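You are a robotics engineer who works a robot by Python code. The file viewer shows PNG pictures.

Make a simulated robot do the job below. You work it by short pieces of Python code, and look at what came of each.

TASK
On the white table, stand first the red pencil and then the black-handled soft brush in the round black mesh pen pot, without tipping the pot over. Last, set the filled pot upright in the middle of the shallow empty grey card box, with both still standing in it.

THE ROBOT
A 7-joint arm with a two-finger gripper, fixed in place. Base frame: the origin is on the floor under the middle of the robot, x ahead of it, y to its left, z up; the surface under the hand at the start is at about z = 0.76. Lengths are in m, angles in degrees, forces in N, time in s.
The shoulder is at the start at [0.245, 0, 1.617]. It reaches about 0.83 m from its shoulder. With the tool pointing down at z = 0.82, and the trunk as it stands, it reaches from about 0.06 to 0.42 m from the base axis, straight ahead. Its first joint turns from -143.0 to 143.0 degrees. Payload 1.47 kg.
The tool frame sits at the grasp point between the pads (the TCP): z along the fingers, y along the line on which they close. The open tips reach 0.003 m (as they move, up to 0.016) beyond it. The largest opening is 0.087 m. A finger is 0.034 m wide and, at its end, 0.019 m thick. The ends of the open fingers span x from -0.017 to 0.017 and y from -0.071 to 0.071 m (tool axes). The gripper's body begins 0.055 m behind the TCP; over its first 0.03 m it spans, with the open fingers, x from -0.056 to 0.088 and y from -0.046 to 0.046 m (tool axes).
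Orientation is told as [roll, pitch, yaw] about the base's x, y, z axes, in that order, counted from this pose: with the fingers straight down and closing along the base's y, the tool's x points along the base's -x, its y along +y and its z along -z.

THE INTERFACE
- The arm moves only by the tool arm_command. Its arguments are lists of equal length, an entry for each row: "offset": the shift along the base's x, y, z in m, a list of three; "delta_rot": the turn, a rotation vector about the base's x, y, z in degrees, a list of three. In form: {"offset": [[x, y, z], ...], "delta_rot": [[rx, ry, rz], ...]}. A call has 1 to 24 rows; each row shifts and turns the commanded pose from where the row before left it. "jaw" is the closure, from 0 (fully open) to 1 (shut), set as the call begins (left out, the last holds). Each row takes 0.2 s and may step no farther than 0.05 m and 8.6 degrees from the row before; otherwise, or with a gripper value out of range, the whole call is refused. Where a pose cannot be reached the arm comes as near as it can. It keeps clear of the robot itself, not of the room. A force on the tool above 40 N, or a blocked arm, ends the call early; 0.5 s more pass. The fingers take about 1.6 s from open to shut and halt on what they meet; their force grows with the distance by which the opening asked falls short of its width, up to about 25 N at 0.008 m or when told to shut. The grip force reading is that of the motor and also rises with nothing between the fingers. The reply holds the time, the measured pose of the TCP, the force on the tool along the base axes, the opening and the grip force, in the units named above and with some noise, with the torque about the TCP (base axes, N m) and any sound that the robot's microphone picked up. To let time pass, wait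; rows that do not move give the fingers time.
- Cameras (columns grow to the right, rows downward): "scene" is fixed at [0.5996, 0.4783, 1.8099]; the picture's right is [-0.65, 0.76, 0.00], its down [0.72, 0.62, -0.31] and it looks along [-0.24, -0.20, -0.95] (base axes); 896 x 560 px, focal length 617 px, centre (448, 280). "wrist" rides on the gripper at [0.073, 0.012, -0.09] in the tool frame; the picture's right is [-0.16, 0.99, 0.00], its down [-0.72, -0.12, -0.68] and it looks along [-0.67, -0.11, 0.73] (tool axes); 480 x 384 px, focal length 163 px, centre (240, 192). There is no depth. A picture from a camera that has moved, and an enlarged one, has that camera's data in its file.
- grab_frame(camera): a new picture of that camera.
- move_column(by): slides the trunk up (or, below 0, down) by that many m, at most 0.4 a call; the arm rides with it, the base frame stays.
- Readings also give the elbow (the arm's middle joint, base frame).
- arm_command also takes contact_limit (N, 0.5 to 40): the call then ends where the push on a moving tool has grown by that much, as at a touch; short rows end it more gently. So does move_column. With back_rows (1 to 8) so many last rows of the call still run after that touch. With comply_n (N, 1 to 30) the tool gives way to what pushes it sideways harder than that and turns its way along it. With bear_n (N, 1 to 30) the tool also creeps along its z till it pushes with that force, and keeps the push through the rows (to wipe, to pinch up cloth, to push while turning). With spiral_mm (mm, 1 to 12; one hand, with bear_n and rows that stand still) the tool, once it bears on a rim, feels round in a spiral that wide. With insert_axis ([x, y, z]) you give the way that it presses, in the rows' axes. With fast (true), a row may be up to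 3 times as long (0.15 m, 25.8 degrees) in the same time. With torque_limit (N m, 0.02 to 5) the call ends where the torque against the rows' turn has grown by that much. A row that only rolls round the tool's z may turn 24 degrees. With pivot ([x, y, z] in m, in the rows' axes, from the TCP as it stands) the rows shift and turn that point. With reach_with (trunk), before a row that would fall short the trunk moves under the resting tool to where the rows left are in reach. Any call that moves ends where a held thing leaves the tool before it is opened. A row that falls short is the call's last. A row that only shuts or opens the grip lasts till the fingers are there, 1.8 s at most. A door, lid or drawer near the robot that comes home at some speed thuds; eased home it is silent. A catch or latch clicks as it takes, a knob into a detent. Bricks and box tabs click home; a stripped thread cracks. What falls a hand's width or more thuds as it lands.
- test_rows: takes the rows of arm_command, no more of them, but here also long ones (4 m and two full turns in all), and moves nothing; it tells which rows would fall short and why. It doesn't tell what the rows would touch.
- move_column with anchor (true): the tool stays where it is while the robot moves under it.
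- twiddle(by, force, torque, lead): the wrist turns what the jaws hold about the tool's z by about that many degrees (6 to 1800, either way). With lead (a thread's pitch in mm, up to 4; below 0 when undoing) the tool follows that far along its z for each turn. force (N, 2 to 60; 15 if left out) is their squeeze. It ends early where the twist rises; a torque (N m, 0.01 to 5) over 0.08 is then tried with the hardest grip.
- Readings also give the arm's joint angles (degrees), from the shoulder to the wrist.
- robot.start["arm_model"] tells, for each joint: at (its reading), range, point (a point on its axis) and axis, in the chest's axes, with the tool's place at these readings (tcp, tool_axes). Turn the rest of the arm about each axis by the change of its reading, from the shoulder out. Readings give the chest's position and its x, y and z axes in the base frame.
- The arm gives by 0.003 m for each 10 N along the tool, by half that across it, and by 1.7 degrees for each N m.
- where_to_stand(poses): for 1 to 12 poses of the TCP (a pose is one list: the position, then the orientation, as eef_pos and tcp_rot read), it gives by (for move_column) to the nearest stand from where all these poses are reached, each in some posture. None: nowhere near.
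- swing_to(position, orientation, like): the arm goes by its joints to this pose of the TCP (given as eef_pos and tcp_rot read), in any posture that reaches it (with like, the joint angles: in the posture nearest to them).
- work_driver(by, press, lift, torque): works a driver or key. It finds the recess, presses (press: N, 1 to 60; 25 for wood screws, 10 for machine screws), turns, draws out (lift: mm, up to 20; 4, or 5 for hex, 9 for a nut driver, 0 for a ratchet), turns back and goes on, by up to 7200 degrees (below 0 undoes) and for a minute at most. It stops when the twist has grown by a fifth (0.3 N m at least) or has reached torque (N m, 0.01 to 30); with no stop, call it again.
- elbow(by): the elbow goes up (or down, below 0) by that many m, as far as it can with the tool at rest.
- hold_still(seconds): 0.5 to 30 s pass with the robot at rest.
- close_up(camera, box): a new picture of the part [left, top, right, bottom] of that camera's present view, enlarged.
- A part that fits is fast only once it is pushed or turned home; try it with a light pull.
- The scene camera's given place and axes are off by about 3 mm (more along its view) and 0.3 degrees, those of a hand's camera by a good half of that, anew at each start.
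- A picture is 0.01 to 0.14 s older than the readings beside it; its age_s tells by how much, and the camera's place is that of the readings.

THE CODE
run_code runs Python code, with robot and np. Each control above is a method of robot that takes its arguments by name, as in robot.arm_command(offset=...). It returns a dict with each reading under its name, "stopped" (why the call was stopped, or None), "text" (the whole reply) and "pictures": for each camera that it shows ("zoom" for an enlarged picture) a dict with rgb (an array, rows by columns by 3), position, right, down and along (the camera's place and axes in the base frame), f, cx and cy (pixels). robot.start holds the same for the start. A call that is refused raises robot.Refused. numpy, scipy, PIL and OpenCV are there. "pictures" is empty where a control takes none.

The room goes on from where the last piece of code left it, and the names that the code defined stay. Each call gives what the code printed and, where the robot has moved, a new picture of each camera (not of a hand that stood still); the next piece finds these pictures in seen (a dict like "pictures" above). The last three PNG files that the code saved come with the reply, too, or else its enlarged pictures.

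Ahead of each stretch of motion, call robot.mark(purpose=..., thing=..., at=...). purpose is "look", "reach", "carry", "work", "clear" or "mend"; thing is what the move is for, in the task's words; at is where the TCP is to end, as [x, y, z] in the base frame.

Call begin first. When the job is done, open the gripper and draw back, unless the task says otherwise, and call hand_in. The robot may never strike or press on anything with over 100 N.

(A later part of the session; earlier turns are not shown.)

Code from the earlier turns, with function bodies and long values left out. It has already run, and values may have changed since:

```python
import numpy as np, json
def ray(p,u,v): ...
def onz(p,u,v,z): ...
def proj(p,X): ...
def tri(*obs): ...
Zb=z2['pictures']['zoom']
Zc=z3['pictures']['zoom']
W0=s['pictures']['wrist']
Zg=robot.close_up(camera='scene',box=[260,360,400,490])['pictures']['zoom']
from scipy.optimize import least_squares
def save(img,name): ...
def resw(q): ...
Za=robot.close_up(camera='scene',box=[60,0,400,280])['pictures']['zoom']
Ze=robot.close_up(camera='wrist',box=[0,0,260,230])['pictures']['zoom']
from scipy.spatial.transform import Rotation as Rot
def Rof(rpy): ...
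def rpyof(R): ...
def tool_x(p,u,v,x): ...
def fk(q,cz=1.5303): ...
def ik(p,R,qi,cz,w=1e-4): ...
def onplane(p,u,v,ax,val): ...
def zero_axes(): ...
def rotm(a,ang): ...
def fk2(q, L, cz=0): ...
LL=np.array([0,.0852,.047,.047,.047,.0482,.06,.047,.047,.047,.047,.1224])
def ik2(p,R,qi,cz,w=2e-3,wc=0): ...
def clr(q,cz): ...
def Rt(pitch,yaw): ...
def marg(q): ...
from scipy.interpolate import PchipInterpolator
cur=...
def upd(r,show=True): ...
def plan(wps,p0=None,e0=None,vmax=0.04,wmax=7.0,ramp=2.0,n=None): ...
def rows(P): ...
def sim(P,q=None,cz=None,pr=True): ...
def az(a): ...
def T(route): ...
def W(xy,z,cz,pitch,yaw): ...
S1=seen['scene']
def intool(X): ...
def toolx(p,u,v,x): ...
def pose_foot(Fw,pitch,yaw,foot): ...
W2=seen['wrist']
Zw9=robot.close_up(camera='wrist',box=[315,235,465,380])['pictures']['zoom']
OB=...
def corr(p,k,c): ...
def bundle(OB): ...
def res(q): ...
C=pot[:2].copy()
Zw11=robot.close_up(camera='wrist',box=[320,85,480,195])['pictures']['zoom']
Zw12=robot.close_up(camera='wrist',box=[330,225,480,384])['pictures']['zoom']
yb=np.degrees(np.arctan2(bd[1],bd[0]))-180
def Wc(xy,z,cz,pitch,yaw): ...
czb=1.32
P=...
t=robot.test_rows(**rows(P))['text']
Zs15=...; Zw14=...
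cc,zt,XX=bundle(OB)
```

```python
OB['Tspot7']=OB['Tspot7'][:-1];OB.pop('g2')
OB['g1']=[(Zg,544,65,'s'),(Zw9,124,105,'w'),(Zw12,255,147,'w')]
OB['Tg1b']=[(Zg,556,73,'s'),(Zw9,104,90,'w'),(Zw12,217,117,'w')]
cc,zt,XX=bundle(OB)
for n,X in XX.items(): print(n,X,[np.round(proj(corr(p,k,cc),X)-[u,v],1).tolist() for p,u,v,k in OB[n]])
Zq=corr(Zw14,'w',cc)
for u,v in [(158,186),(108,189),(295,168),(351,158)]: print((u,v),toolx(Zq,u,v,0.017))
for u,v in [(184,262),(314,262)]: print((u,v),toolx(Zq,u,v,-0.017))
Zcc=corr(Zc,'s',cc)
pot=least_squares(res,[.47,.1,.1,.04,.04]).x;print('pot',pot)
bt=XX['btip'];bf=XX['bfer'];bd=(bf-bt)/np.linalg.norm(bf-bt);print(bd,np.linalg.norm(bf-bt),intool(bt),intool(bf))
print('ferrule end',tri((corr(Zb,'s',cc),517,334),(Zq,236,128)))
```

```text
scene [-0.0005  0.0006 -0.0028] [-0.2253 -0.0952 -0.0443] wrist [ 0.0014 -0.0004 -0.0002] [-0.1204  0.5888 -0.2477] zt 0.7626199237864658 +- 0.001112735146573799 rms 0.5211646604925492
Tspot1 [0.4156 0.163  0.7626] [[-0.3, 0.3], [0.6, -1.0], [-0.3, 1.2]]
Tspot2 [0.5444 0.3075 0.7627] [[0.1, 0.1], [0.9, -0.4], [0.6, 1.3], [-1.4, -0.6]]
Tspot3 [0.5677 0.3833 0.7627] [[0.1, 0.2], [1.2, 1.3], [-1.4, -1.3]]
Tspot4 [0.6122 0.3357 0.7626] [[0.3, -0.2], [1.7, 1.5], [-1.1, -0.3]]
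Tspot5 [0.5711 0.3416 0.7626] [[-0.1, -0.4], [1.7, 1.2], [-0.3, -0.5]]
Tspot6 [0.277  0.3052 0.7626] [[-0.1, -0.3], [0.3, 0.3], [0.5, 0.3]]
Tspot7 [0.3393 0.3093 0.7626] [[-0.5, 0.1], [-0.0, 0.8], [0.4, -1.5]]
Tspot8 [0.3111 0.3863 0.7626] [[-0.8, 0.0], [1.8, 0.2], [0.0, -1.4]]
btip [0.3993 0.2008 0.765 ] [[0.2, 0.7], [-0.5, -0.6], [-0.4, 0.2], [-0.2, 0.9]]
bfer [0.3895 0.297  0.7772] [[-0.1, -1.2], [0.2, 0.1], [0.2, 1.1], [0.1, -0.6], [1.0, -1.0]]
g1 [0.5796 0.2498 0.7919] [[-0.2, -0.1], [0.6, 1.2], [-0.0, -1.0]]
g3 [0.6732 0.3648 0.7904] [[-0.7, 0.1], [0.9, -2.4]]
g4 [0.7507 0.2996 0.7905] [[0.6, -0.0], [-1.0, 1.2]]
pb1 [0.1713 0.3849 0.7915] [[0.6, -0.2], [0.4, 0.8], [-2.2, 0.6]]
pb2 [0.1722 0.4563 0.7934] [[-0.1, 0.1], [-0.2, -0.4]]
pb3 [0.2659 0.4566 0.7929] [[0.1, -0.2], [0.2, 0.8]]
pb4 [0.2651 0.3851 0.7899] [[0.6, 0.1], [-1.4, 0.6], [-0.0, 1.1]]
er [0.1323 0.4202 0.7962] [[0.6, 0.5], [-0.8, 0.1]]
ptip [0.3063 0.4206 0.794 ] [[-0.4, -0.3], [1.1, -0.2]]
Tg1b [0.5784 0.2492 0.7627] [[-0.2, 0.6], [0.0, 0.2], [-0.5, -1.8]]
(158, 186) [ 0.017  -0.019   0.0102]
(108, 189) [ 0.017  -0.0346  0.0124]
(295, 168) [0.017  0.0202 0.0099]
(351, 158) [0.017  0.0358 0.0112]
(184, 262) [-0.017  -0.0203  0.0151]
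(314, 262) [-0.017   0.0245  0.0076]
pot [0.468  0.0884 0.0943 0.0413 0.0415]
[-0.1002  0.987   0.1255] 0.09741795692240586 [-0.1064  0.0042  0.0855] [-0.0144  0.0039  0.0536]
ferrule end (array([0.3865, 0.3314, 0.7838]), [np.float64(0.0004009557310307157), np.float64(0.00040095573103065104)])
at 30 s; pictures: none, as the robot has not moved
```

```python
G=[0.3866,0.320,0.783,0,-12,-84.3]
robot.mark(purpose='reach',thing='black-handled soft brush',at=G[:3])
P=plan([G],vmax=0.012)
t=robot.test_rows(**rows(P))['text'];print(len(P),t)
if t.startswith('every'):
    r=upd(robot.arm_command(**rows(P),contact_limit=6))
    print(intool(bt),intool(bf))
    if r['stopped'] is None and abs(intool(bf)[1])<0.004:
        r=upd(robot.arm_command(offset=[[0,0,0]],delta_rot=[[0,0,0]],jaw=1))
    Zw16=robot.close_up(camera='wrist',box=[150,90,330,240])['pictures']['zoom']
    Zs16=robot.close_up(camera='scene',box=[390,250,530,370])['pictures']['zoom']
```

```text
7 every row is in reach
{'stopped': None, 'time_s': 32.9, 'eef_pos': [0.3886, 0.3204, 0.7816], 'tcp_rot': [0.0, -12.1, -84.2], 'ft_force': [0.8, -0.3, 0.7], 'moment': [0.01, 0.02, 0.02], 'finger_gap': 0.0396, 'grip_force': 4.9, 'joint angles': [-32.7, 15.0, -20.5, 3.1, -33.9, -26.7, 161.4], 'elbow': [0.3476, 0.2309, 1.0729]} cz 1.3138 clr 0.143 0.900
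[-0.1139 -0.0015  0.0414] [-0.0219 -0.0014  0.0092]
{'stopped': None, 'time_s': 34.2, 'eef_pos': [0.3871, 0.3201, 0.7837], 'tcp_rot': [-0.1, -12.2, -84.0], 'ft_force': [-1.1, -0.7, 4.6], 'moment': [-0.05, 0.04, 0.02], 'finger_gap': 0.0152, 'grip_force': 28.7, 'joint angles': [-32.6, 15.0, -20.6, 3.2, -34.0, -26.8, 161.4], 'elbow': [0.3462, 0.2302, 1.0747]} cz 1.3139 clr 0.143 0.902
at 34 s; pictures: scene, wrist, 150_zoom.png, 151_zoom.png
```

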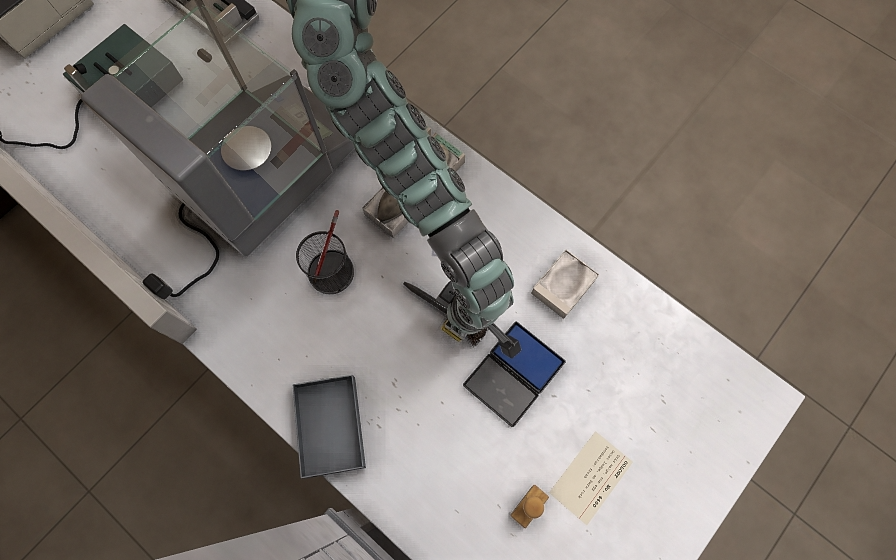

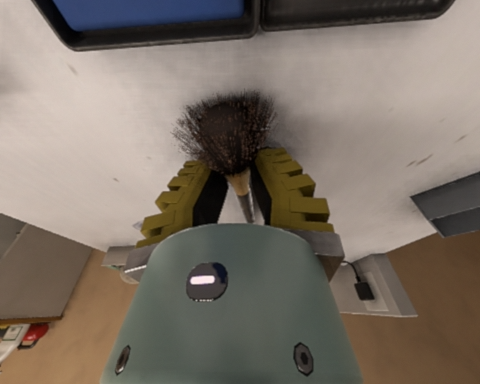

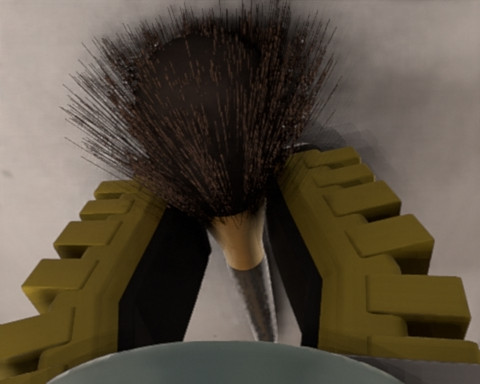

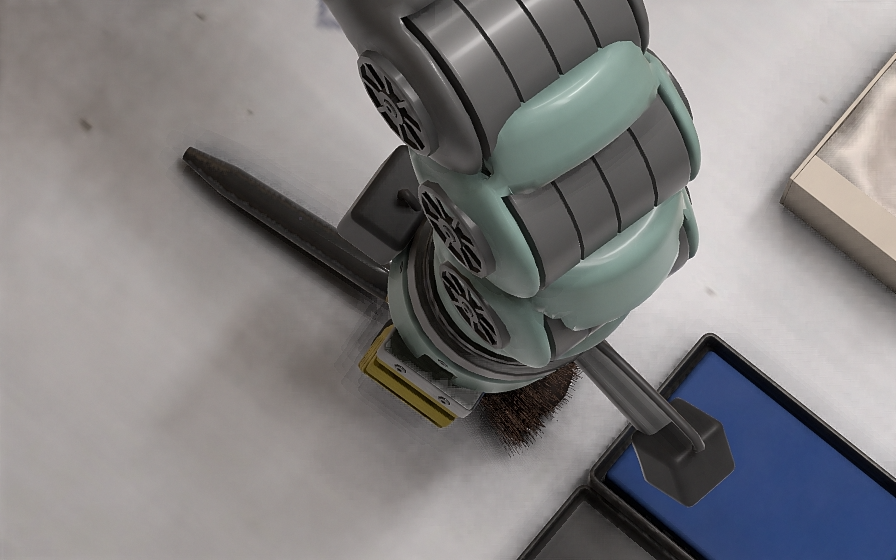

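```python
footb0=intool(bt);print('foot before',footb0,'ferrule',intool(bf))
robot.mark(purpose='carry',thing='black-handled soft brush',at=[0.46,0.08,0.877])
r=upd(robot.move_column(by=0.125))
Zw17=robot.close_up(camera='wrist',box=[150,90,330,240])['pictures']['zoom']
Zs17=robot.close_up(camera='scene',box=[380,230,540,370])['pictures']['zoom']
print('pred',proj(corr(Zs17,'s',cc),cur['p']+cur['R']@footb0))
Zq=corr(Zs15,'s',cc);C=pot[:2].copy()
pt=onz(Zq,343,447,zt+0.004);print('pencil tip',pt-np.r_[C,zt])
for z in (0.90,0.905,0.91,0.915):
    X=onz(Zq,458,85,z);print(X-np.r_[C,zt],np.linalg.norm(X-pt))
print('rim contact',onz(Zq,425,200,zt+0.096)-np.r_[C,zt])
```

```text
foot before [-0.1132 -0.0003  0.0437] ferrule [-0.0213  0.      0.0113]
{'stopped': None, 'time_s': 36.4, 'eef_pos': [0.3863, 0.3196, 0.9056], 'tcp_rot': [0.1, -12.1, -84.3], 'ft_force': [0.4, 0.1, -0.6], 'moment': [0.03, 0.0, 0.03], 'finger_gap': 0.0123, 'grip_force': 29.7, 'joint angles': [-34.5, 14.9, -19.6, 3.4, -33.0, -26.6, 161.0], 'elbow': [0.345, 0.2328, 1.198]} cz 1.4417 clr 0.239 1.025
pred [203.9146 115.9338]
pencil tip [ 0.0351 -0.0085  0.004 ]
[-0.0624 -0.0144  0.1374] 0.16531535398431238
[-0.0613 -0.0122  0.1424] 0.1686984382047612
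[-0.0602 -0.01    0.1474] 0.17219552984390277
[-0.0591 -0.0078  0.1524] 0.17579982536808403
rim contact [-0.0345 -0.0125  0.096 ]
at 36 s; pictures: scene, wrist, 154_zoom.png, 155_zoom.png
```

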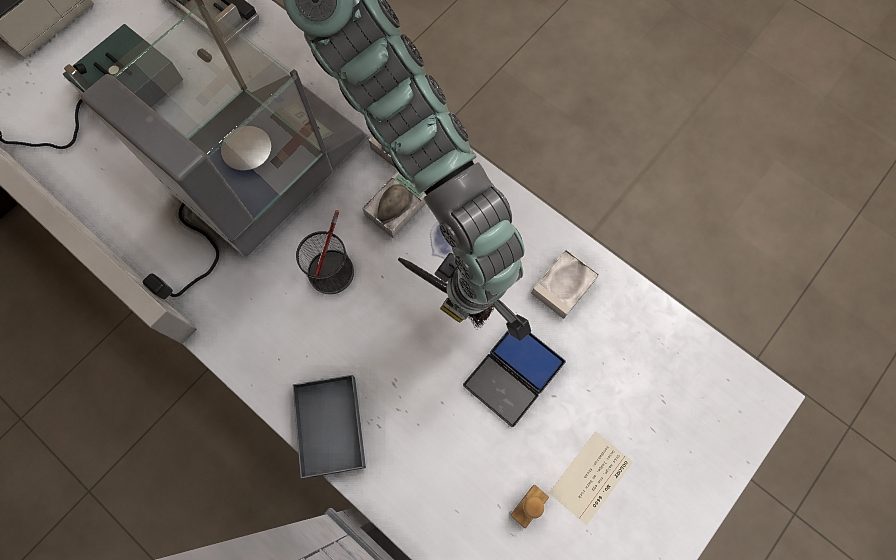

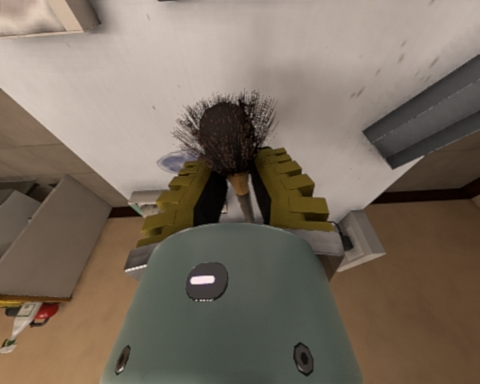

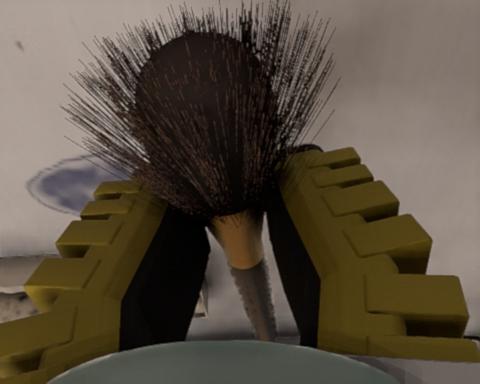

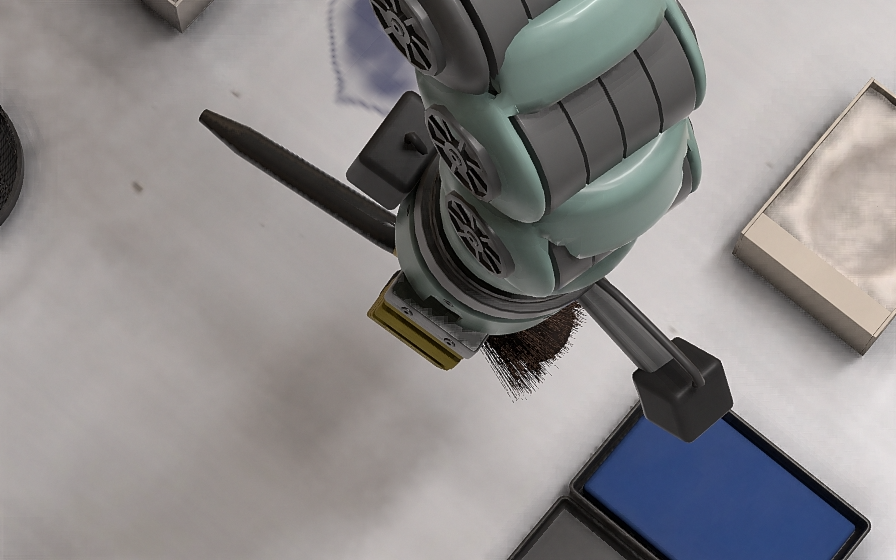

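```python
footb=np.array([-0.1132,0,0.0437]);bdir=np.array([0.943,0,-0.333])
O=np.r_[C,zt]
pen=O+np.linspace([0.035,-0.0085,0.004],[-0.060,-0.009,0.149],60)
th=np.linspace(0,2*np.pi,120);rimP=O+np.c_[0.039*np.cos(th),0.039*np.sin(th),0*th+0.094]
def fingers(g):
    prof=np.array([[g/2,0.010],[g/2+0.004,0.014],[g/2+0.016,0.015],[g/2+0.025,0.008],[0.05+g*.2,-0.04],[0.0185+g*.22,-0.0355],[g/2,0.010]])
    pts=np.vstack([np.linspace(a,b,8) for a,b in zip(prof[:-1],prof[1:])])
    return np.array([[x,sg*y,z] for x in np.linspace(-.017,.017,7) for sg in(1,-1) for y,z in pts])
ss=np.linspace(0,0.172,50);rad=np.interp(ss,[0,0.02,0.097,0.131,0.165,0.175],[0.003,0.0055,0.0063,0.0116,0.02,0.014])
from scipy.spatial.distance import cdist
def gaps(w,g=0.013):
    R=Rof(w[3:]);B=w[:3]+(footb+ss[:,None]*bdir)@R.T;Fg=w[:3]+fingers(g)@R.T
    return dict(foot=np.round(B[0]-O,3),b_pen=round((cdist(B,pen).min(1)-rad).min()-.004,3),b_rim=round((cdist(B,rimP).min(1)-rad).min()-.0025,3),f_pen=round(cdist(Fg,pen).min()-.004,3),f_rim=round(cdist(Fg,rimP).min()-.0025,3))
ya=-12
for pitch in (50,53,56,59):
    lo=pose_foot(O+[0.028,0.006,0.005],pitch,ya,footb);print(pitch,lo,gaps(lo),gaps(lo,0.036))
hi=pose_foot(O+[0.012,0.011,0.116],57,ya,footb);lo=pose_foot(O+[0.028,0.006,0.005],55,ya,footb)
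for via in ([0.44,0.25,0.965,0,18,-52],[0.455,0.25,0.965,0,22,-45],[0.47,0.25,0.96,0,22,-40]):
    P=plan([via,[hi[0]+0.003,hi[1]+0.055,hi[2]+0.002,0,48,ya-10],hi],vmax=0.035,wmax=6)
    print(via,len(P)-1,robot.test_rows(**rows(P))['text'][:200])
    for dz in (0,0.03,0.05,0.07):
        print('  ',dz,robot.test_rows(**rows(np.vstack([P,lo+[0,0,dz,0,0,0]])))['text'][:150])
for w in P[1::2]: print(gaps(w))
for sd in ([20,25,-25,-10,10,-28,20],[-60,25,25,-8,0,-33,0]):
    for w,cz in((hi,1.44),(lo,1.39)):
        q,e=ik2(w[:3],Rof(w[3:]),np.array(sd,float),cz);print(np.round(q),round(e,4),'%.3f %.3f'%clr(q,cz))
```

```text
50 [  0.4576   0.1025   0.8824   0.      50.     -12.    ] {'foot': array([0.028, 0.006, 0.005]), 'b_pen': np.float64(0.007), 'b_rim': np.float64(0.015), 'f_pen': np.float64(0.003), 'f_rim': np.float64(0.001)} {'foot': array([0.028, 0.006, 0.005]), 'b_pen': np.float64(0.007), 'b_rim': np.float64(0.015), 'f_pen': np.float64(0.001), 'f_rim': np.float64(0.001)}
53 [  0.4635   0.1013   0.8843   0.      53.     -12.    ] {'foot': array([0.028, 0.006, 0.005]), 'b_pen': np.float64(0.006), 'b_rim': np.float64(0.018), 'f_pen': np.float64(0.009), 'f_rim': np.float64(0.004)} {'foot': array([0.028, 0.006, 0.005]), 'b_pen': np.float64(0.006), 'b_rim': np.float64(0.018), 'f_pen': np.float64(0.007), 'f_rim': np.float64(0.003)}
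56 [  0.4695   0.1      0.8859   0.      56.     -12.    ] {'foot': array([0.028, 0.006, 0.005]), 'b_pen': np.float64(0.006), 'b_rim': np.float64(0.018), 'f_pen': np.float64(0.015), 'f_rim': np.float64(0.006)} {'foot': array([0.028, 0.006, 0.005]), 'b_pen': np.float64(0.006), 'b_rim': np.float64(0.018), 'f_pen': np.float64(0.014), 'f_rim': np.float64(0.005)}
59 [  0.4756   0.0987   0.8872   0.      59.     -12.    ] {'foot': array([0.028, 0.006, 0.005]), 'b_pen': np.float64(0.006), 'b_rim': np.float64(0.016), 'f_pen': np.float64(0.02), 'f_rim': np.float64(0.007)} {'foot': array([0.028, 0.006, 0.005]), 'b_pen': np.float64(0.006), 'b_rim': np.float64(0.016), 'f_pen': np.float64(0.02), 'f_rim': np.float64(0.006)}
[0.44, 0.25, 0.965, 0, 18, -52] 19 every row is in reach
   0 would fall short: row 20 (row 20: joint 6 at its end (1 is at the shoulder); short by 0.086 m and 1.0 degrees; the last pose is in reach with the trun
   0.03 would fall short: row 20 (row 20: joint 6 at its end (1 is at the shoulder); short by 0.057 m and 1.0 degrees; the last pose is in reach with the trun
   0.05 would fall short: row 20 (row 20: joint 6 at its end (1 is at the shoulder); short by 0.037 m and 1.0 degrees; the last pose is in reach with the trun
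   0.07 would fall short: row 20 (row 20: joint 6 at its end (1 is at the shoulder); short by 0.018 m and 1.0 degrees; the last pose is in reach with the trun
[0.455, 0.25, 0.965, 0, 22, -45] 19 every row is in reach
   0 would fall short: row 20 (row 20: joint 6 at its end (1 is at the shoulder); short by 0.086 m and 1.0 degrees; the last pose is in reach with the trun
   0.03 would fall short: row 20 (row 20: joint 6 at its end (1 is at the shoulder); short by 0.058 m and 1.0 degrees; the last pose is in reach with the trun
   0.05 would fall short: row 20 (row 20: the arm can't take that pose from this posture; short by 0.038 m and 1.0 degrees; the last pose is in reach with the
   0.07 would fall short: row 20 (row 20: joint 6 at its end (1 is at the shoulder); short by 0.019 m and 1.0 degrees; the last pose is in reach with the trun
[0.47, 0.25, 0.96, 0, 22, -40] 19 every row is in reach
   0 would fall short: row 20 (row 20: joint 6 at its end (1 is at the shoulder); short by 0.086 m and 1.0 degrees; the last pose is in reach with the trun
   0.03 would fall short: row 20 (row 20: joint 6 at its end (1 is at the shoulder); short by 0.057 m and 1.0 degrees; the last pose is in reach with the trun
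   0.05 would fall short: row 20 (row 20: the arm can't take that pose from this posture; short by 0.038 m and 1.0 degrees; the last pose is in reach with the
   0.07 would fall short: row 20 (row 20: joint 6 at its end (1 is at the shoulder); short by 0.019 m and 1.0 degrees; the last pose is in reach with the trun
{'foot': array([-0.063,  0.112,  0.124]), 'b_pen': np.float64(0.115), 'b_rim': np.float64(0.089), 'f_pen': np.float64(0.217), 'f_rim': np.float64(0.183)}
{'foot': array([-0.021,  0.113,  0.122]), 'b_pen': np.float64(0.116), 'b_rim': np.float64(0.075), 'f_pen': np.float64(0.205), 'f_rim': np.float64(0.177)}
{'foot': array([0.02 , 0.112, 0.119]), 'b_pen': np.float64(0.124), 'b_rim': np.float64(0.074), 'f_pen': np.float64(0.187), 'f_rim': np.float64(0.161)}
{'foot': array([0.05 , 0.11 , 0.117]), 'b_pen': np.float64(0.134), 'b_rim': np.float64(0.08), 'f_pen': np.float64(0.167), 'f_rim': np.float64(0.145)}
{'foot': array([0.067, 0.108, 0.115]), 'b_pen': np.float64(0.139), 'b_rim': np.float64(0.085), 'f_pen': np.float64(0.15), 'f_rim': np.float64(0.132)}
{'foot': array([0.069, 0.103, 0.115]), 'b_pen': np.float64(0.136), 'b_rim': np.float64(0.082), 'f_pen': np.float64(0.138), 'f_rim': np.float64(0.123)}
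{'foot': array([0.056, 0.089, 0.121]), 'b_pen': np.float64(0.12), 'b_rim': np.float64(0.066), 'f_pen': np.float64(0.121), 'f_rim': np.float64(0.12)}
{'foot': array([0.037, 0.066, 0.125]), 'b_pen': np.float64(0.094), 'b_rim': np.float64(0.042), 'f_pen': np.float64(0.1), 'f_rim': np.float64(0.119)}
{'foot': array([0.02 , 0.033, 0.12 ]), 'b_pen': np.float64(0.059), 'b_rim': np.float64(0.02), 'f_pen': np.float64(0.078), 'f_rim': np.float64(0.118)}
{'foot': array([0.012, 0.011, 0.116]), 'b_pen': np.float64(0.04), 'b_rim': np.float64(0.026), 'f_pen': np.float64(0.071), 'f_rim': np.float64(0.116)}
[ 17.  22. -15.  -4.  11. -35.  25.] 0.0 0.144 1.064
[ -9.  17.   1.   2.  18. -36.  17.] 0.0158 0.104 0.968
[-37.  21.  17.  -4.  25. -37.   8.] 0.0 0.144 1.064
[ -9.  17.   1.   2.  18. -36.  17.] 0.0158 0.104 0.968
at 36 s; pictures: scene, wrist
```

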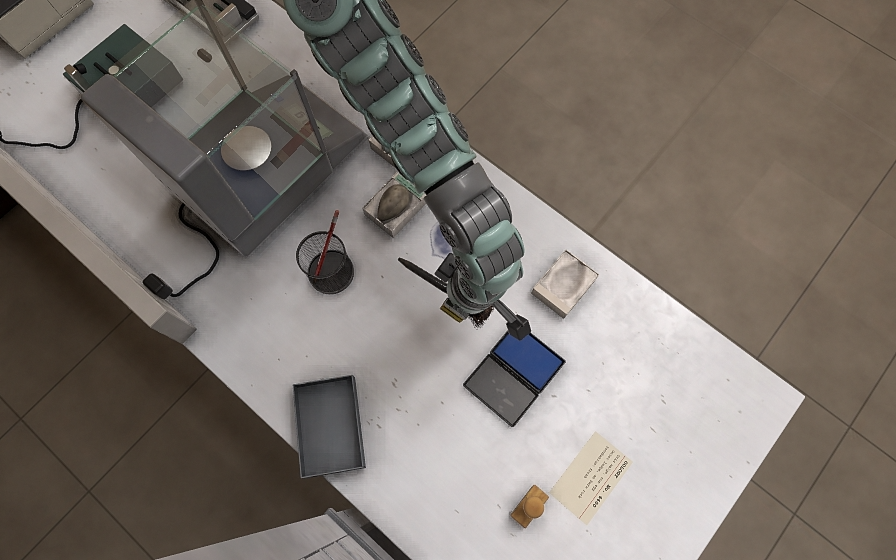

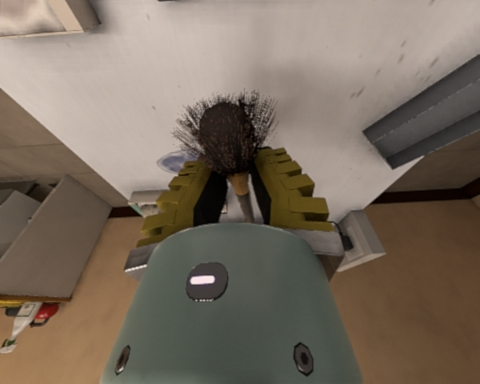

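```python
S1c=corr(S1,'s',cc);W2c=corr(W2,'w',cc);W0c=corr(W0,'w',cc)
print('front post top',tri((S1c,295,73),(W2c,10,57)))
Zac=corr(Za,'s',cc);Zec=corr(Ze,'w',cc)
print('housing top corner',tri((Zac,350,355),(Zec,238,283)))
for y in (-0.06,-0.075,-0.09): print(y,onplane(S1c,207,155,1,y),onplane(S1c,190,177,1,y),onplane(S1c,295,73,1,y))
Zbal=robot.close_up(camera='scene',box=[70,20,380,270])['pictures']['zoom']
hi=pose_foot(O+[0.016,0.011,0.116],55,ya,footb)
for sd in ([20,25,-25,-10,10,-28,20],[35,27,-30,-10,25,-30,25]):
    q,e=ik2(hi[:3],Rof(hi[3:]),np.array(sd,float),1.44);print(np.round(q),round(e,4),'%.3f %.3f'%clr(q,1.34));print(fk2(q,LL,1.34)[3][4:])
```

```text
front post top (array([ 0.3245, -0.0487,  1.0657]), [np.float64(0.0011363657777186645), np.float64(0.0011363657777187874)])
housing top corner (array([ 0.536 , -0.0935,  1.0028]), [np.float64(0.0019374425267775974), np.float64(0.0019374425267776418)])
-0.06 [ 0.4925 -0.06    1.0452] [ 0.5301 -0.06    1.0343] [ 0.3174 -0.06    1.0484]
-0.075 [ 0.4895 -0.075   1.0238] [ 0.5281 -0.075   1.0126] [ 0.3095 -0.075   1.0272]
-0.09 [ 0.4864 -0.09    1.0025] [ 0.5262 -0.09    0.991 ] [ 0.3016 -0.09    1.0059]
[ 19.  23. -16.  -5.  12. -33.  25.] 0.0 0.095 0.967
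[[ 0.3348 -0.0313  1.2458]
 [ 0.3786 -0.0327  1.2288]
 [ 0.4216 -0.021   1.214 ]
 [ 0.4629 -0.0088  1.1951]
 [ 0.502   0.0038  1.1723]
 [ 0.5387  0.0167  1.1459]
 [ 0.5726  0.0298  1.116 ]
 [ 0.6073  0.0431  1.0854]
 [ 0.6178  0.0597  1.0427]
 [ 0.6017  0.0743  1.001 ]
 [ 0.5536  0.0846  0.9666]
 [ 0.4555  0.1054  0.8964]]
[ 22.  22. -18.  -4.  10. -34.  27.] 0.0 0.089 0.967
[[ 0.3304 -0.0352  1.2422]
 [ 0.3734 -0.0374  1.2234]
 [ 0.4159 -0.0254  1.2074]
 [ 0.4569 -0.0129  1.1882]
 [ 0.4963  0.0001  1.166 ]
 [ 0.5337  0.0135  1.1409]
 [ 0.569   0.0272  1.1131]
 [ 0.6052  0.0413  1.0845]
 [ 0.6172  0.0589  1.0426]
 [ 0.6016  0.0743  1.0011]
 [ 0.5536  0.0846  0.9666]
 [ 0.4555  0.1054  0.8964]]
at 36 s; pictures: 173_zoom.png
```

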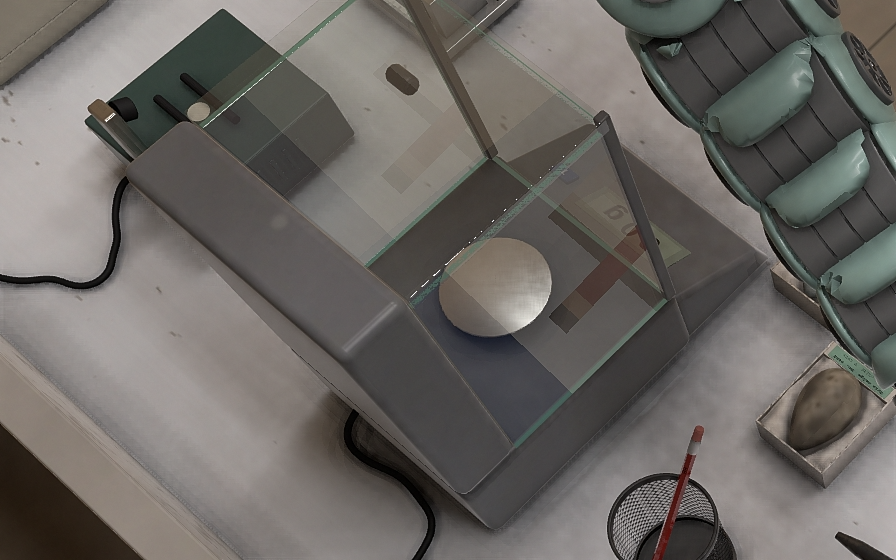

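```python
def clr(q,cz):
    P=fk2(q,LL,cz)[3][:-1]
    lo=np.array([0.315,-0.30,0.76]);hi=np.array([0.545,-0.047,1.07])
    d=np.linalg.norm(np.maximum(0,np.maximum(lo-P,P-hi)),axis=1)
    return round(d.min(),3),round(P[:,2].min(),3)
hi=pose_foot(O+[0.017,0.010,0.118],55,ya,footb)
robot.mark(purpose='carry',thing='black-handled soft brush',at=[0.467,0.10,0.885])
P=plan([[0.435,0.245,0.965,0,18,-52],[hi[0]+0.0,hi[1]+0.055,hi[2]+0.0,0,46,ya-10],hi],vmax=0.035,wmax=6)
t=robot.test_rows(**rows(P))['text'];print(len(P),t)
print([gaps(w)['foot'][2] for w in P])
if t.startswith('every'):
    r=upd(robot.arm_command(**rows(P)))
    print(gaps(np.r_[cur['p'],cur['e']]),'clr low',clr(cur['q'],cur['cz']-0.105))
    Zw18=robot.close_up(camera='wrist',box=[150,90,330,240])['pictures']['zoom']
    Zs18=robot.close_up(camera='scene',box=[250,160,410,310])['pictures']['zoom']
    print('pred',proj(corr(Zs18,'s',cc),cur['p']+cur['R']@footb))
```

```text
20 every row is in reach
[np.float64(0.124), np.float64(0.124), np.float64(0.125), np.float64(0.126), np.float64(0.126), np.float64(0.127), np.float64(0.127), np.float64(0.127), np.float64(0.126), np.float64(0.126), np.float64(0.126), np.float64(0.126), np.float64(0.127), np.float64(0.127), np.float64(0.127), np.float64(0.126), np.float64(0.123), np.float64(0.12), np.float64(0.119), np.float64(0.118)]
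{'stopped': None, 'time_s': 44.4, 'eef_pos': [0.4581, 0.1038, 1.0007], 'tcp_rot': [0.0, 55.3, -11.6], 'ft_force': [0.5, -0.7, 0.1], 'moment': [0.02, 0.01, 0.0], 'finger_gap': 0.0113, 'grip_force': 30.0, 'joint angles': [-47.0, 18.9, 22.0, -0.6, 32.9, -39.7, 8.7], 'elbow': [0.5118, 0.0677, 1.2329]} cz 1.4415 clr 0.131 1.071
{'foot': array([0.018, 0.01 , 0.12 ]), 'b_pen': np.float64(0.046), 'b_rim': np.float64(0.027), 'f_pen': np.float64(0.075), 'f_rim': np.float64(0.119)} clr low (np.float64(0.119), np.float64(0.966))
pred [391.8293 373.4703]
at 44 s; pictures: scene, wrist, 176_zoom.png, 177_zoom.png
```

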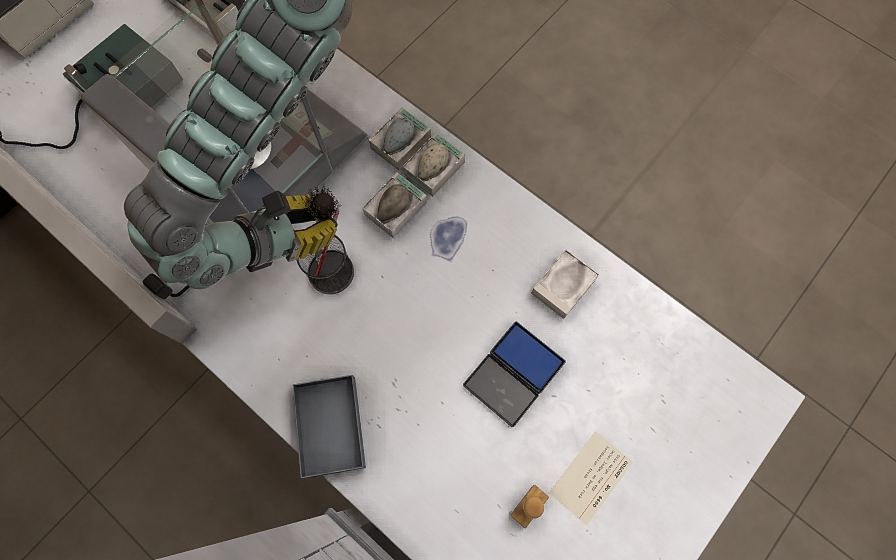

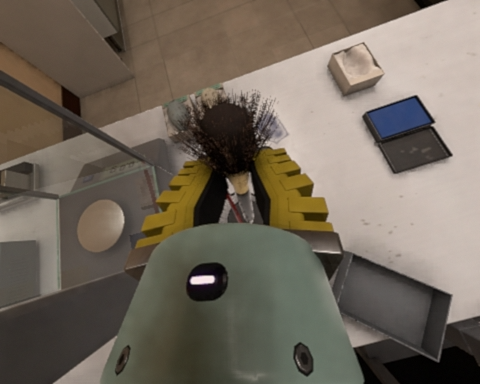

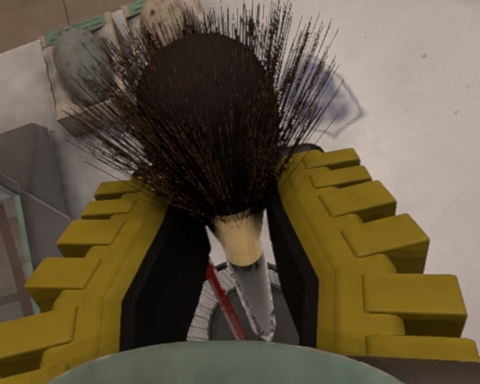

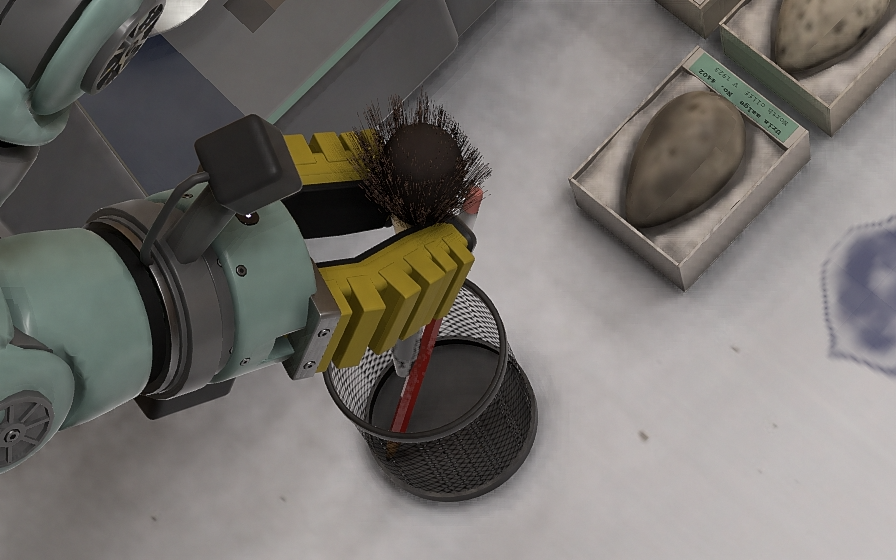

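```python
Zq=corr(Zs18,'s',cc)
for z in (0.876,0.882,0.888):
    X=onz(Zq,402,373,z);print(X-O,intool(X),proj(corr(Zw18,'w',cc),X))
X=onz(Zq,402,373,(cur['p']+cur['R']@footb)[2]);footb=intool(X);print(footb)
bdir=np.array([-0.0213,0,0.0105])-footb;bdir/=np.linalg.norm(bdir);print(bdir)
drop=0.106
for pitch in (55,54,53):
    lo=pose_foot(O+[0.028,0.006,0.005],pitch,ya,footb)
    P=plan([lo+[0,0,drop,0,0,0]],vmax=0.006)
    print(pitch,lo,gaps(lo),gaps(lo,.036)['f_rim'],gaps(lo,.036)['f_pen'],robot.test_rows(**rows(P))['text'][:120])
print(gaps(np.r_[cur['p']-[0,0,drop],cur['e']]),gaps(np.r_[cur['p']-[0,0,0.06],cur['e']]))
```

```text
[0.0141 0.0101 0.1134] [-0.1165 -0.0004  0.0508] [265.2972 335.251 ]
[0.0149 0.0125 0.1194] [-0.1117  0.0021  0.0471] [269.3767 334.9283]
[0.0156 0.015  0.1254] [-0.107   0.0047  0.0435] [273.685  334.5875]
[-0.1111  0.0024  0.0467]
[ 0.9274 -0.0251 -0.3733]
55 [  0.4705   0.0973   0.8854   0.      55.     -12.    ] {'foot': array([0.028, 0.006, 0.005]), 'b_pen': np.float64(0.006), 'b_rim': np.float64(0.019), 'f_pen': np.float64(0.015), 'f_rim': np.float64(0.006)} 0.004 0.015 every row is in reach
54 [  0.4685   0.0977   0.885    0.      54.     -12.    ] {'foot': array([0.028, 0.006, 0.005]), 'b_pen': np.float64(0.006), 'b_rim': np.float64(0.02), 'f_pen': np.float64(0.013), 'f_rim': np.float64(0.006)} 0.004 0.013 every row is in reach
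53 [  0.4665   0.0981   0.8845   0.      53.     -12.    ] {'foot': array([0.028, 0.006, 0.005]), 'b_pen': np.float64(0.006), 'b_rim': np.float64(0.021), 'f_pen': np.float64(0.011), 'f_rim': np.float64(0.005)} 0.003 0.011 every row is in reach
{'foot': array([0.015, 0.013, 0.014]), 'b_pen': np.float64(0.012), 'b_rim': np.float64(0.015), 'f_pen': np.float64(0.011), 'f_rim': np.float64(0.013)} {'foot': array([0.015, 0.013, 0.06 ]), 'b_pen': np.float64(0.019), 'b_rim': np.float64(0.015), 'f_pen': np.float64(0.036), 'f_rim': np.float64(0.059)}
at 44 s; pictures: scene, wrist
```

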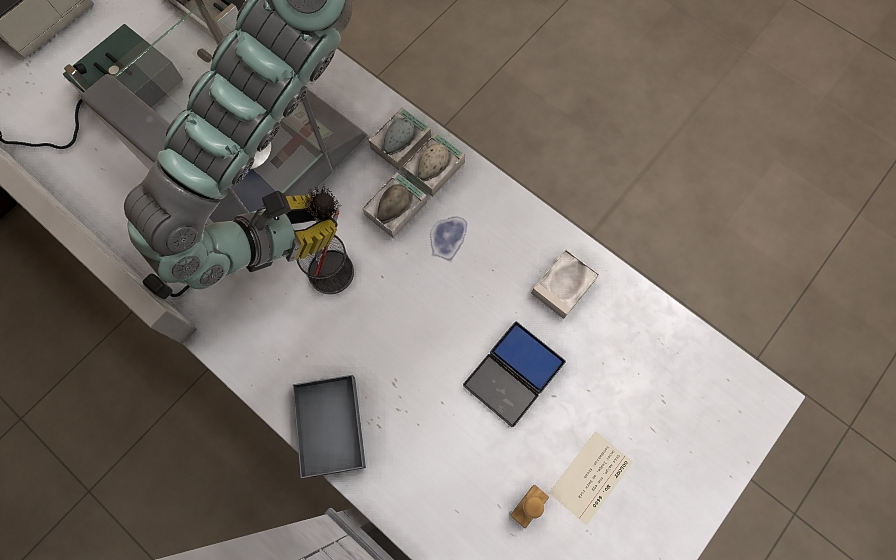

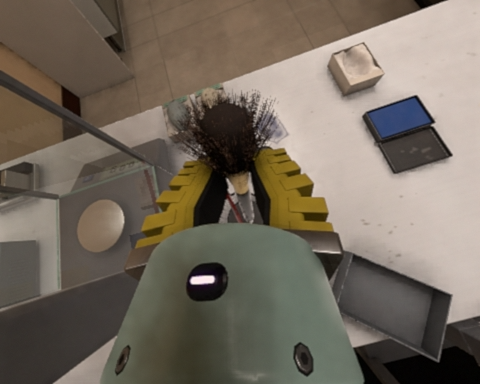

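```python
lo=pose_foot(O+[0.027,0.007,0.0045],53.5,ya,footb)
robot.mark(purpose='carry',thing='black-handled soft brush',at=lo[:3].round(3).tolist())
r=upd(robot.move_column(by=-0.105))
print(gaps(np.r_[cur['p'],cur['e']]))
if r['stopped'] is None:
    P=plan([lo],vmax=0.006)
    t=robot.test_rows(**rows(P))['text'];print(len(P),t)
    if t.startswith('every'):
        r=upd(robot.arm_command(**rows(P),contact_limit=3))
        print(gaps(np.r_[cur['p'],cur['e']]))
Zw19=robot.close_up(camera='wrist',box=[150,90,330,240])['pictures']['zoom']
Zs19=robot.close_up(camera='scene',box=[270,190,400,310])['pictures']['zoom']
print('pred',proj(corr(Zs19,'s',cc),cur['p']+cur['R']@footb))
```

```text
{'stopped': None, 'time_s': 46.2, 'eef_pos': [0.4576, 0.1035, 0.8956], 'tcp_rot': [-0.1, 55.2, -11.6], 'ft_force': [0.0, 0.6, -0.5], 'moment': [0.02, -0.01, 0.01], 'finger_gap': 0.0113, 'grip_force': 29.7, 'joint angles': [-47.2, 19.3, 22.0, -1.1, 31.8, -39.4, 8.1], 'elbow': [0.5123, 0.0708, 1.1303]} cz 1.3365 clr 0.122 0.966
{'foot': array([0.015, 0.012, 0.015]), 'b_pen': np.float64(0.012), 'b_rim': np.float64(0.016), 'f_pen': np.float64(0.011), 'f_rim': np.float64(0.014)}
6 every row is in reach
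{'stopped': "stopped in row 5: the force on the tool changed by as much as was asked; the commanded pose now lies on the row's line, as far along as the tool got", 'time_s': 47.8, 'eef_pos': [0.465, 0.1019, 0.8868], 'tcp_rot': [-0.4, 53.4, -12.3], 'ft_force': [0.4, 0.4, -0.4], 'moment': [-0.01, -0.01, 0.0], 'finger_gap': 0.0125, 'grip_force': 29.5, 'joint angles': [-39.9, 21.2, 18.4, -3.1, 25.2, -36.8, 7.1], 'elbow': [0.5279, 0.0698, 1.1335]} cz 1.3365 clr 0.121 0.961
{'foot': array([0.026, 0.009, 0.007]), 'b_pen': np.float64(0.009), 'b_rim': np.float64(0.018), 'f_pen': np.float64(0.012), 'f_rim': np.float64(0.006)}
pred [401.5128 441.4905]
at 48 s; pictures: scene, wrist, 186_zoom.png, 187_zoom.png
```

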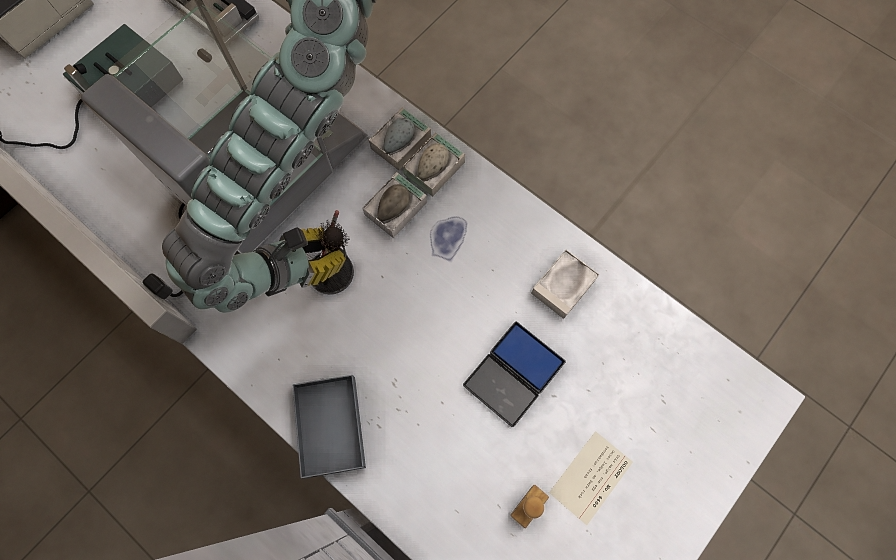

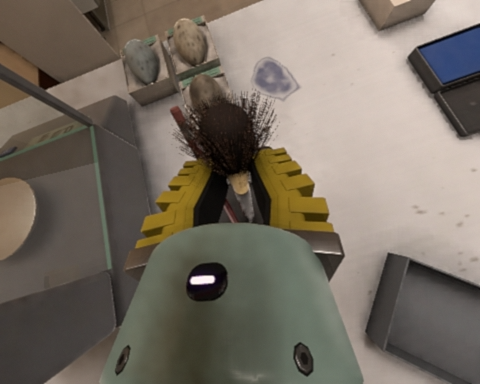

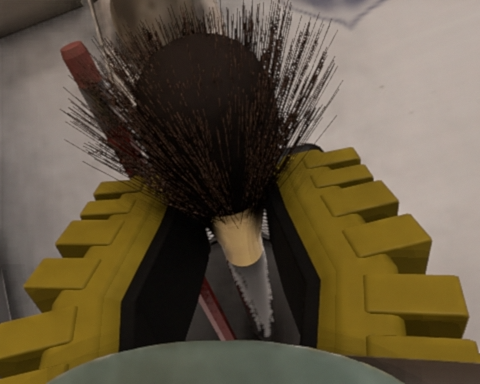

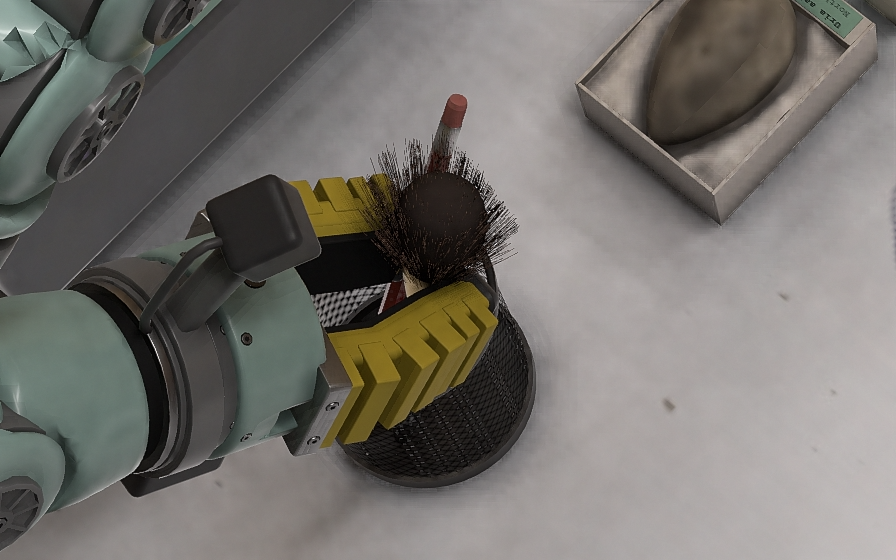

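```python
robot.mark(purpose='clear',thing='black-handled soft brush',at=[0.50,0.095,0.915])
r=upd(robot.arm_command(offset=[[0,0,0]],delta_rot=[[0,0,0]],jaw=0.6))
Zw20=robot.close_up(camera='wrist',box=[150,70,330,240])['pictures']['zoom']
Zs20=robot.close_up(camera='scene',box=[270,190,400,310])['pictures']['zoom']
```

```text
{'stopped': None, 'time_s': 48.8, 'eef_pos': [0.4655, 0.1022, 0.8868], 'tcp_rot': [-0.4, 53.4, -12.3], 'ft_force': [0.3, -0.5, 0.3], 'moment': [0.01, -0.05, -0.03], 'finger_gap': 0.036, 'grip_force': 3.8, 'joint angles': [-39.7, 21.1, 18.3, -3.0, 25.3, -36.9, 7.3], 'elbow': [0.5246, 0.0667, 1.1361]} cz 1.3365 clr 0.120 0.960
at 49 s; pictures: scene, wrist, 190_zoom.png, 191_zoom.png
```

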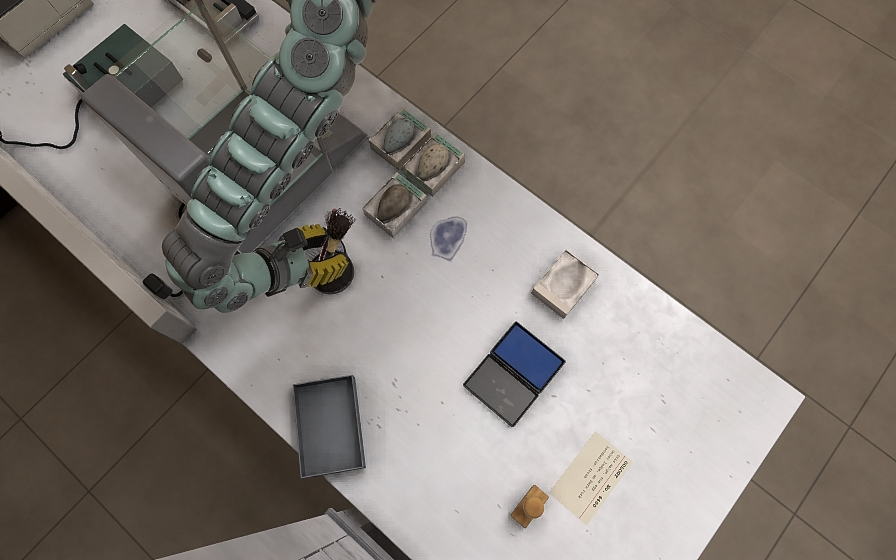

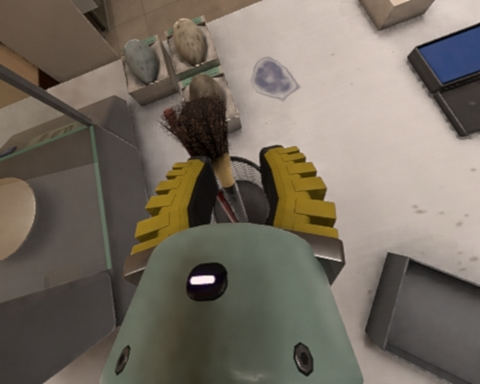

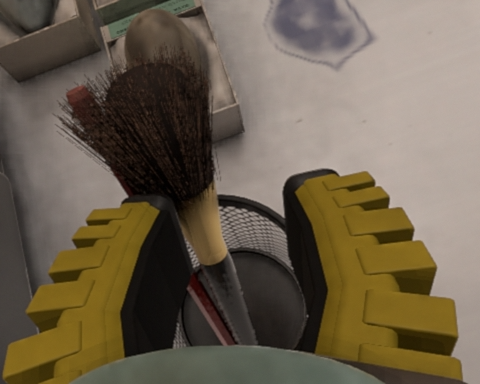

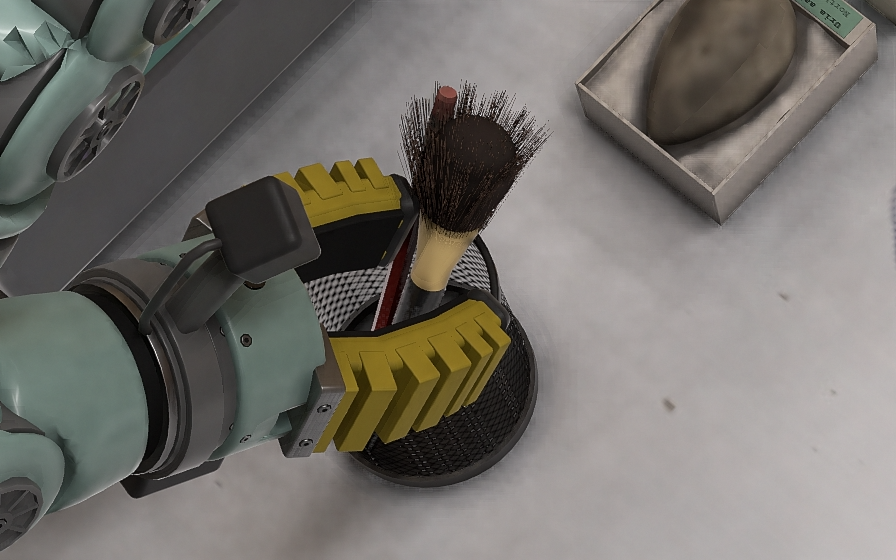

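```python
def Rpinch(phi,sg,tilt=12):
    # closing line along azimuth phi, hand leaning outward (toward phi)
    R=Rt(0,phi+90*sg);t=np.r_[az(phi+90),0]
    return Rot.from_rotvec(t*np.radians(tilt)).as_matrix()@R
def pinch_pose(Cxy,phi,sg,ztip,tilt=12,r=0.0365):
    R=Rpinch(phi,sg,tilt);tip=np.r_[Cxy+r*az(phi),ztip]
    return np.r_[tip-R@[0,0,0.010],rpyof(R)]
def slerp_path(W,vmax=0.035,wmax=6,ramp=2.0):
    # smooth path through poses, turning by rotation vectors from the first pose
    W=np.array([np.r_[cur['p'],cur['e']]]+list(W));Rr=Rot.from_euler('xyz',W[:,3:],degrees=True)
    V=np.c_[W[:,:3],(Rr*Rr[0].inv()).as_rotvec()]
    def cost(A):
        Q=Rot.from_rotvec(A[:,3:])
        return np.maximum(np.linalg.norm(np.diff(A[:,:3],axis=0),axis=1)/vmax,np.degrees((Q[1:]*Q[:-1].inv()).magnitude())/wmax)+1e-9
    t=np.r_[0,np.cumsum(cost(V))];D=PchipInterpolator(t,V,axis=0)(np.linspace(0,t[-1],400));c=np.r_[0,np.cumsum(cost(D))]
    n=int(np.ceil(c[-1]+ramp));k=np.arange(n)+0.5;v=np.minimum(1,np.minimum(k,n-k)/ramp);u=np.r_[0,np.cumsum(v)];u=u/u[-1]*c[-1]
    A=np.array([np.interp(u,c,D[:,j]) for j in range(6)]).T
    return np.c_[A[:,:3],(Rot.from_rotvec(A[:,3:])*Rr[0]).as_euler('xyz',degrees=True)]
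B=(XX['g1'][:2]+XX['g4'][:2])/2;print('box',B)
ztip=zt+0.096-0.018
back=np.r_[cur['p']-cur['R'][:,2]*0.035+[0,0,0.008],cur['e']]
for phi,sg,phif in ((-5,1,-95),(-5,1,-120),(10,-1,150),(10,-1,175)):
  for dc in (0,0.04,0.08):
    D=np.r_[0,0,dc,0,0,0]
    hov=pinch_pose(C,phi,sg,ztip+0.04)-D;gp=pinch_pose(C,phi,sg,ztip)-D
    up=pinch_pose(C,phi,sg,ztip+0.05)-D
    m=pinch_pose((C+B)/2,(phi+phif)/2,sg,ztip+0.05)-D
    ov=pinch_pose(B,phif,sg,ztip+0.05)-D
    print(phi,sg,phif,dc,T([back-D/2,hov,gp,up,m,ov])[:190])
print(pinch_pose(C,-5,1,ztip),pinch_pose(C,10,-1,ztip))
```

```text
box [0.6652 0.2747]
-5 1 -95 0 would fall short: row 2, 3, 4, 5 (row 2: joint 3, 4 at its end (1 is at the shoulder); short by 0.006 m and 22.0 degrees; another posture of the arm reaches the last pose; with reach_with th
-5 1 -95 0.04 would fall short: row 2, 4, 6 (row 2: joint 3, 4 at its end (1 is at the shoulder); short by 0.002 m and 5.0 degrees; the last pose is in reach with the trunk moved by -0.05 m; with reach_wi
-5 1 -95 0.08 would fall short: row 1, 2, 6 (row 1: joint 6 at its end (1 is at the shoulder); short by 0.009 m and 0.0 degrees; the last pose is in reach with the trunk moved by -0.05 m; with reach_with 
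-5 1 -120 0 would fall short: row 2, 3, 4, 5 (row 2: joint 3, 4 at its end (1 is at the shoulder); short by 0.006 m and 22.0 degrees; another posture of the arm reaches the last pose; with reach_with th
-5 1 -120 0.04 would fall short: row 2, 4, 5 (row 2: joint 3, 4 at its end (1 is at the shoulder); short by 0.002 m and 5.0 degrees; another posture of the arm reaches the last pose; with reach_with the ro
-5 1 -120 0.08 would fall short: row 1, 2 (row 1: joint 6 at its end (1 is at the shoulder); short by 0.009 m and 0.0 degrees; the last pose is in reach with the trunk moved by -0.05 m; with reach_with the
10 -1 150 0 would fall short: row 2, 3, 4, 5 (row 2: joint 3, 4 at its end (1 is at the shoulder); short by 0.009 m and 28.0 degrees; another posture of the arm reaches the last pose; with reach_with th
10 -1 150 0.04 would fall short: row 2, 4, 6 (row 2: joint 3, 4 at its end (1 is at the shoulder); short by 0.004 m and 8.0 degrees; the last pose is in reach with the trunk moved by -0.05 m; with reach_wi
10 -1 150 0.08 would fall short: row 1, 6 (row 1: joint 6 at its end (1 is at the shoulder); short by 0.009 m and 0.0 degrees; the last pose is in reach with the trunk moved by -0.1 m; with reach_with the 
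10 -1 175 0 would fall short: row 2, 3, 4, 5 (row 2: joint 3, 4 at its end (1 is at the shoulder); short by 0.009 m and 28.0 degrees; another posture of the arm reaches the last pose; with reach_with th
10 -1 175 0.04 would fall short: row 2, 4, 5 (row 2: joint 3, 4 at its end (1 is at the shoulder); short by 0.004 m and 8.0 degrees; another posture of the arm reaches the last pose; with reach_with the ro
10 -1 175 0.08 would fall short: row 1, 6 (row 1: joint 6 at its end (1 is at the shoulder); short by 0.009 m and 0.0 degrees; the last pose is in reach with the trunk moved by -0.05 m; with reach_with the
[ 0.5064  0.085   0.8504 12.      0.     85.    ] [  0.506    0.0951   0.8504 -12.       0.     -80.    ]
at 49 s; pictures: scene, wrist
```

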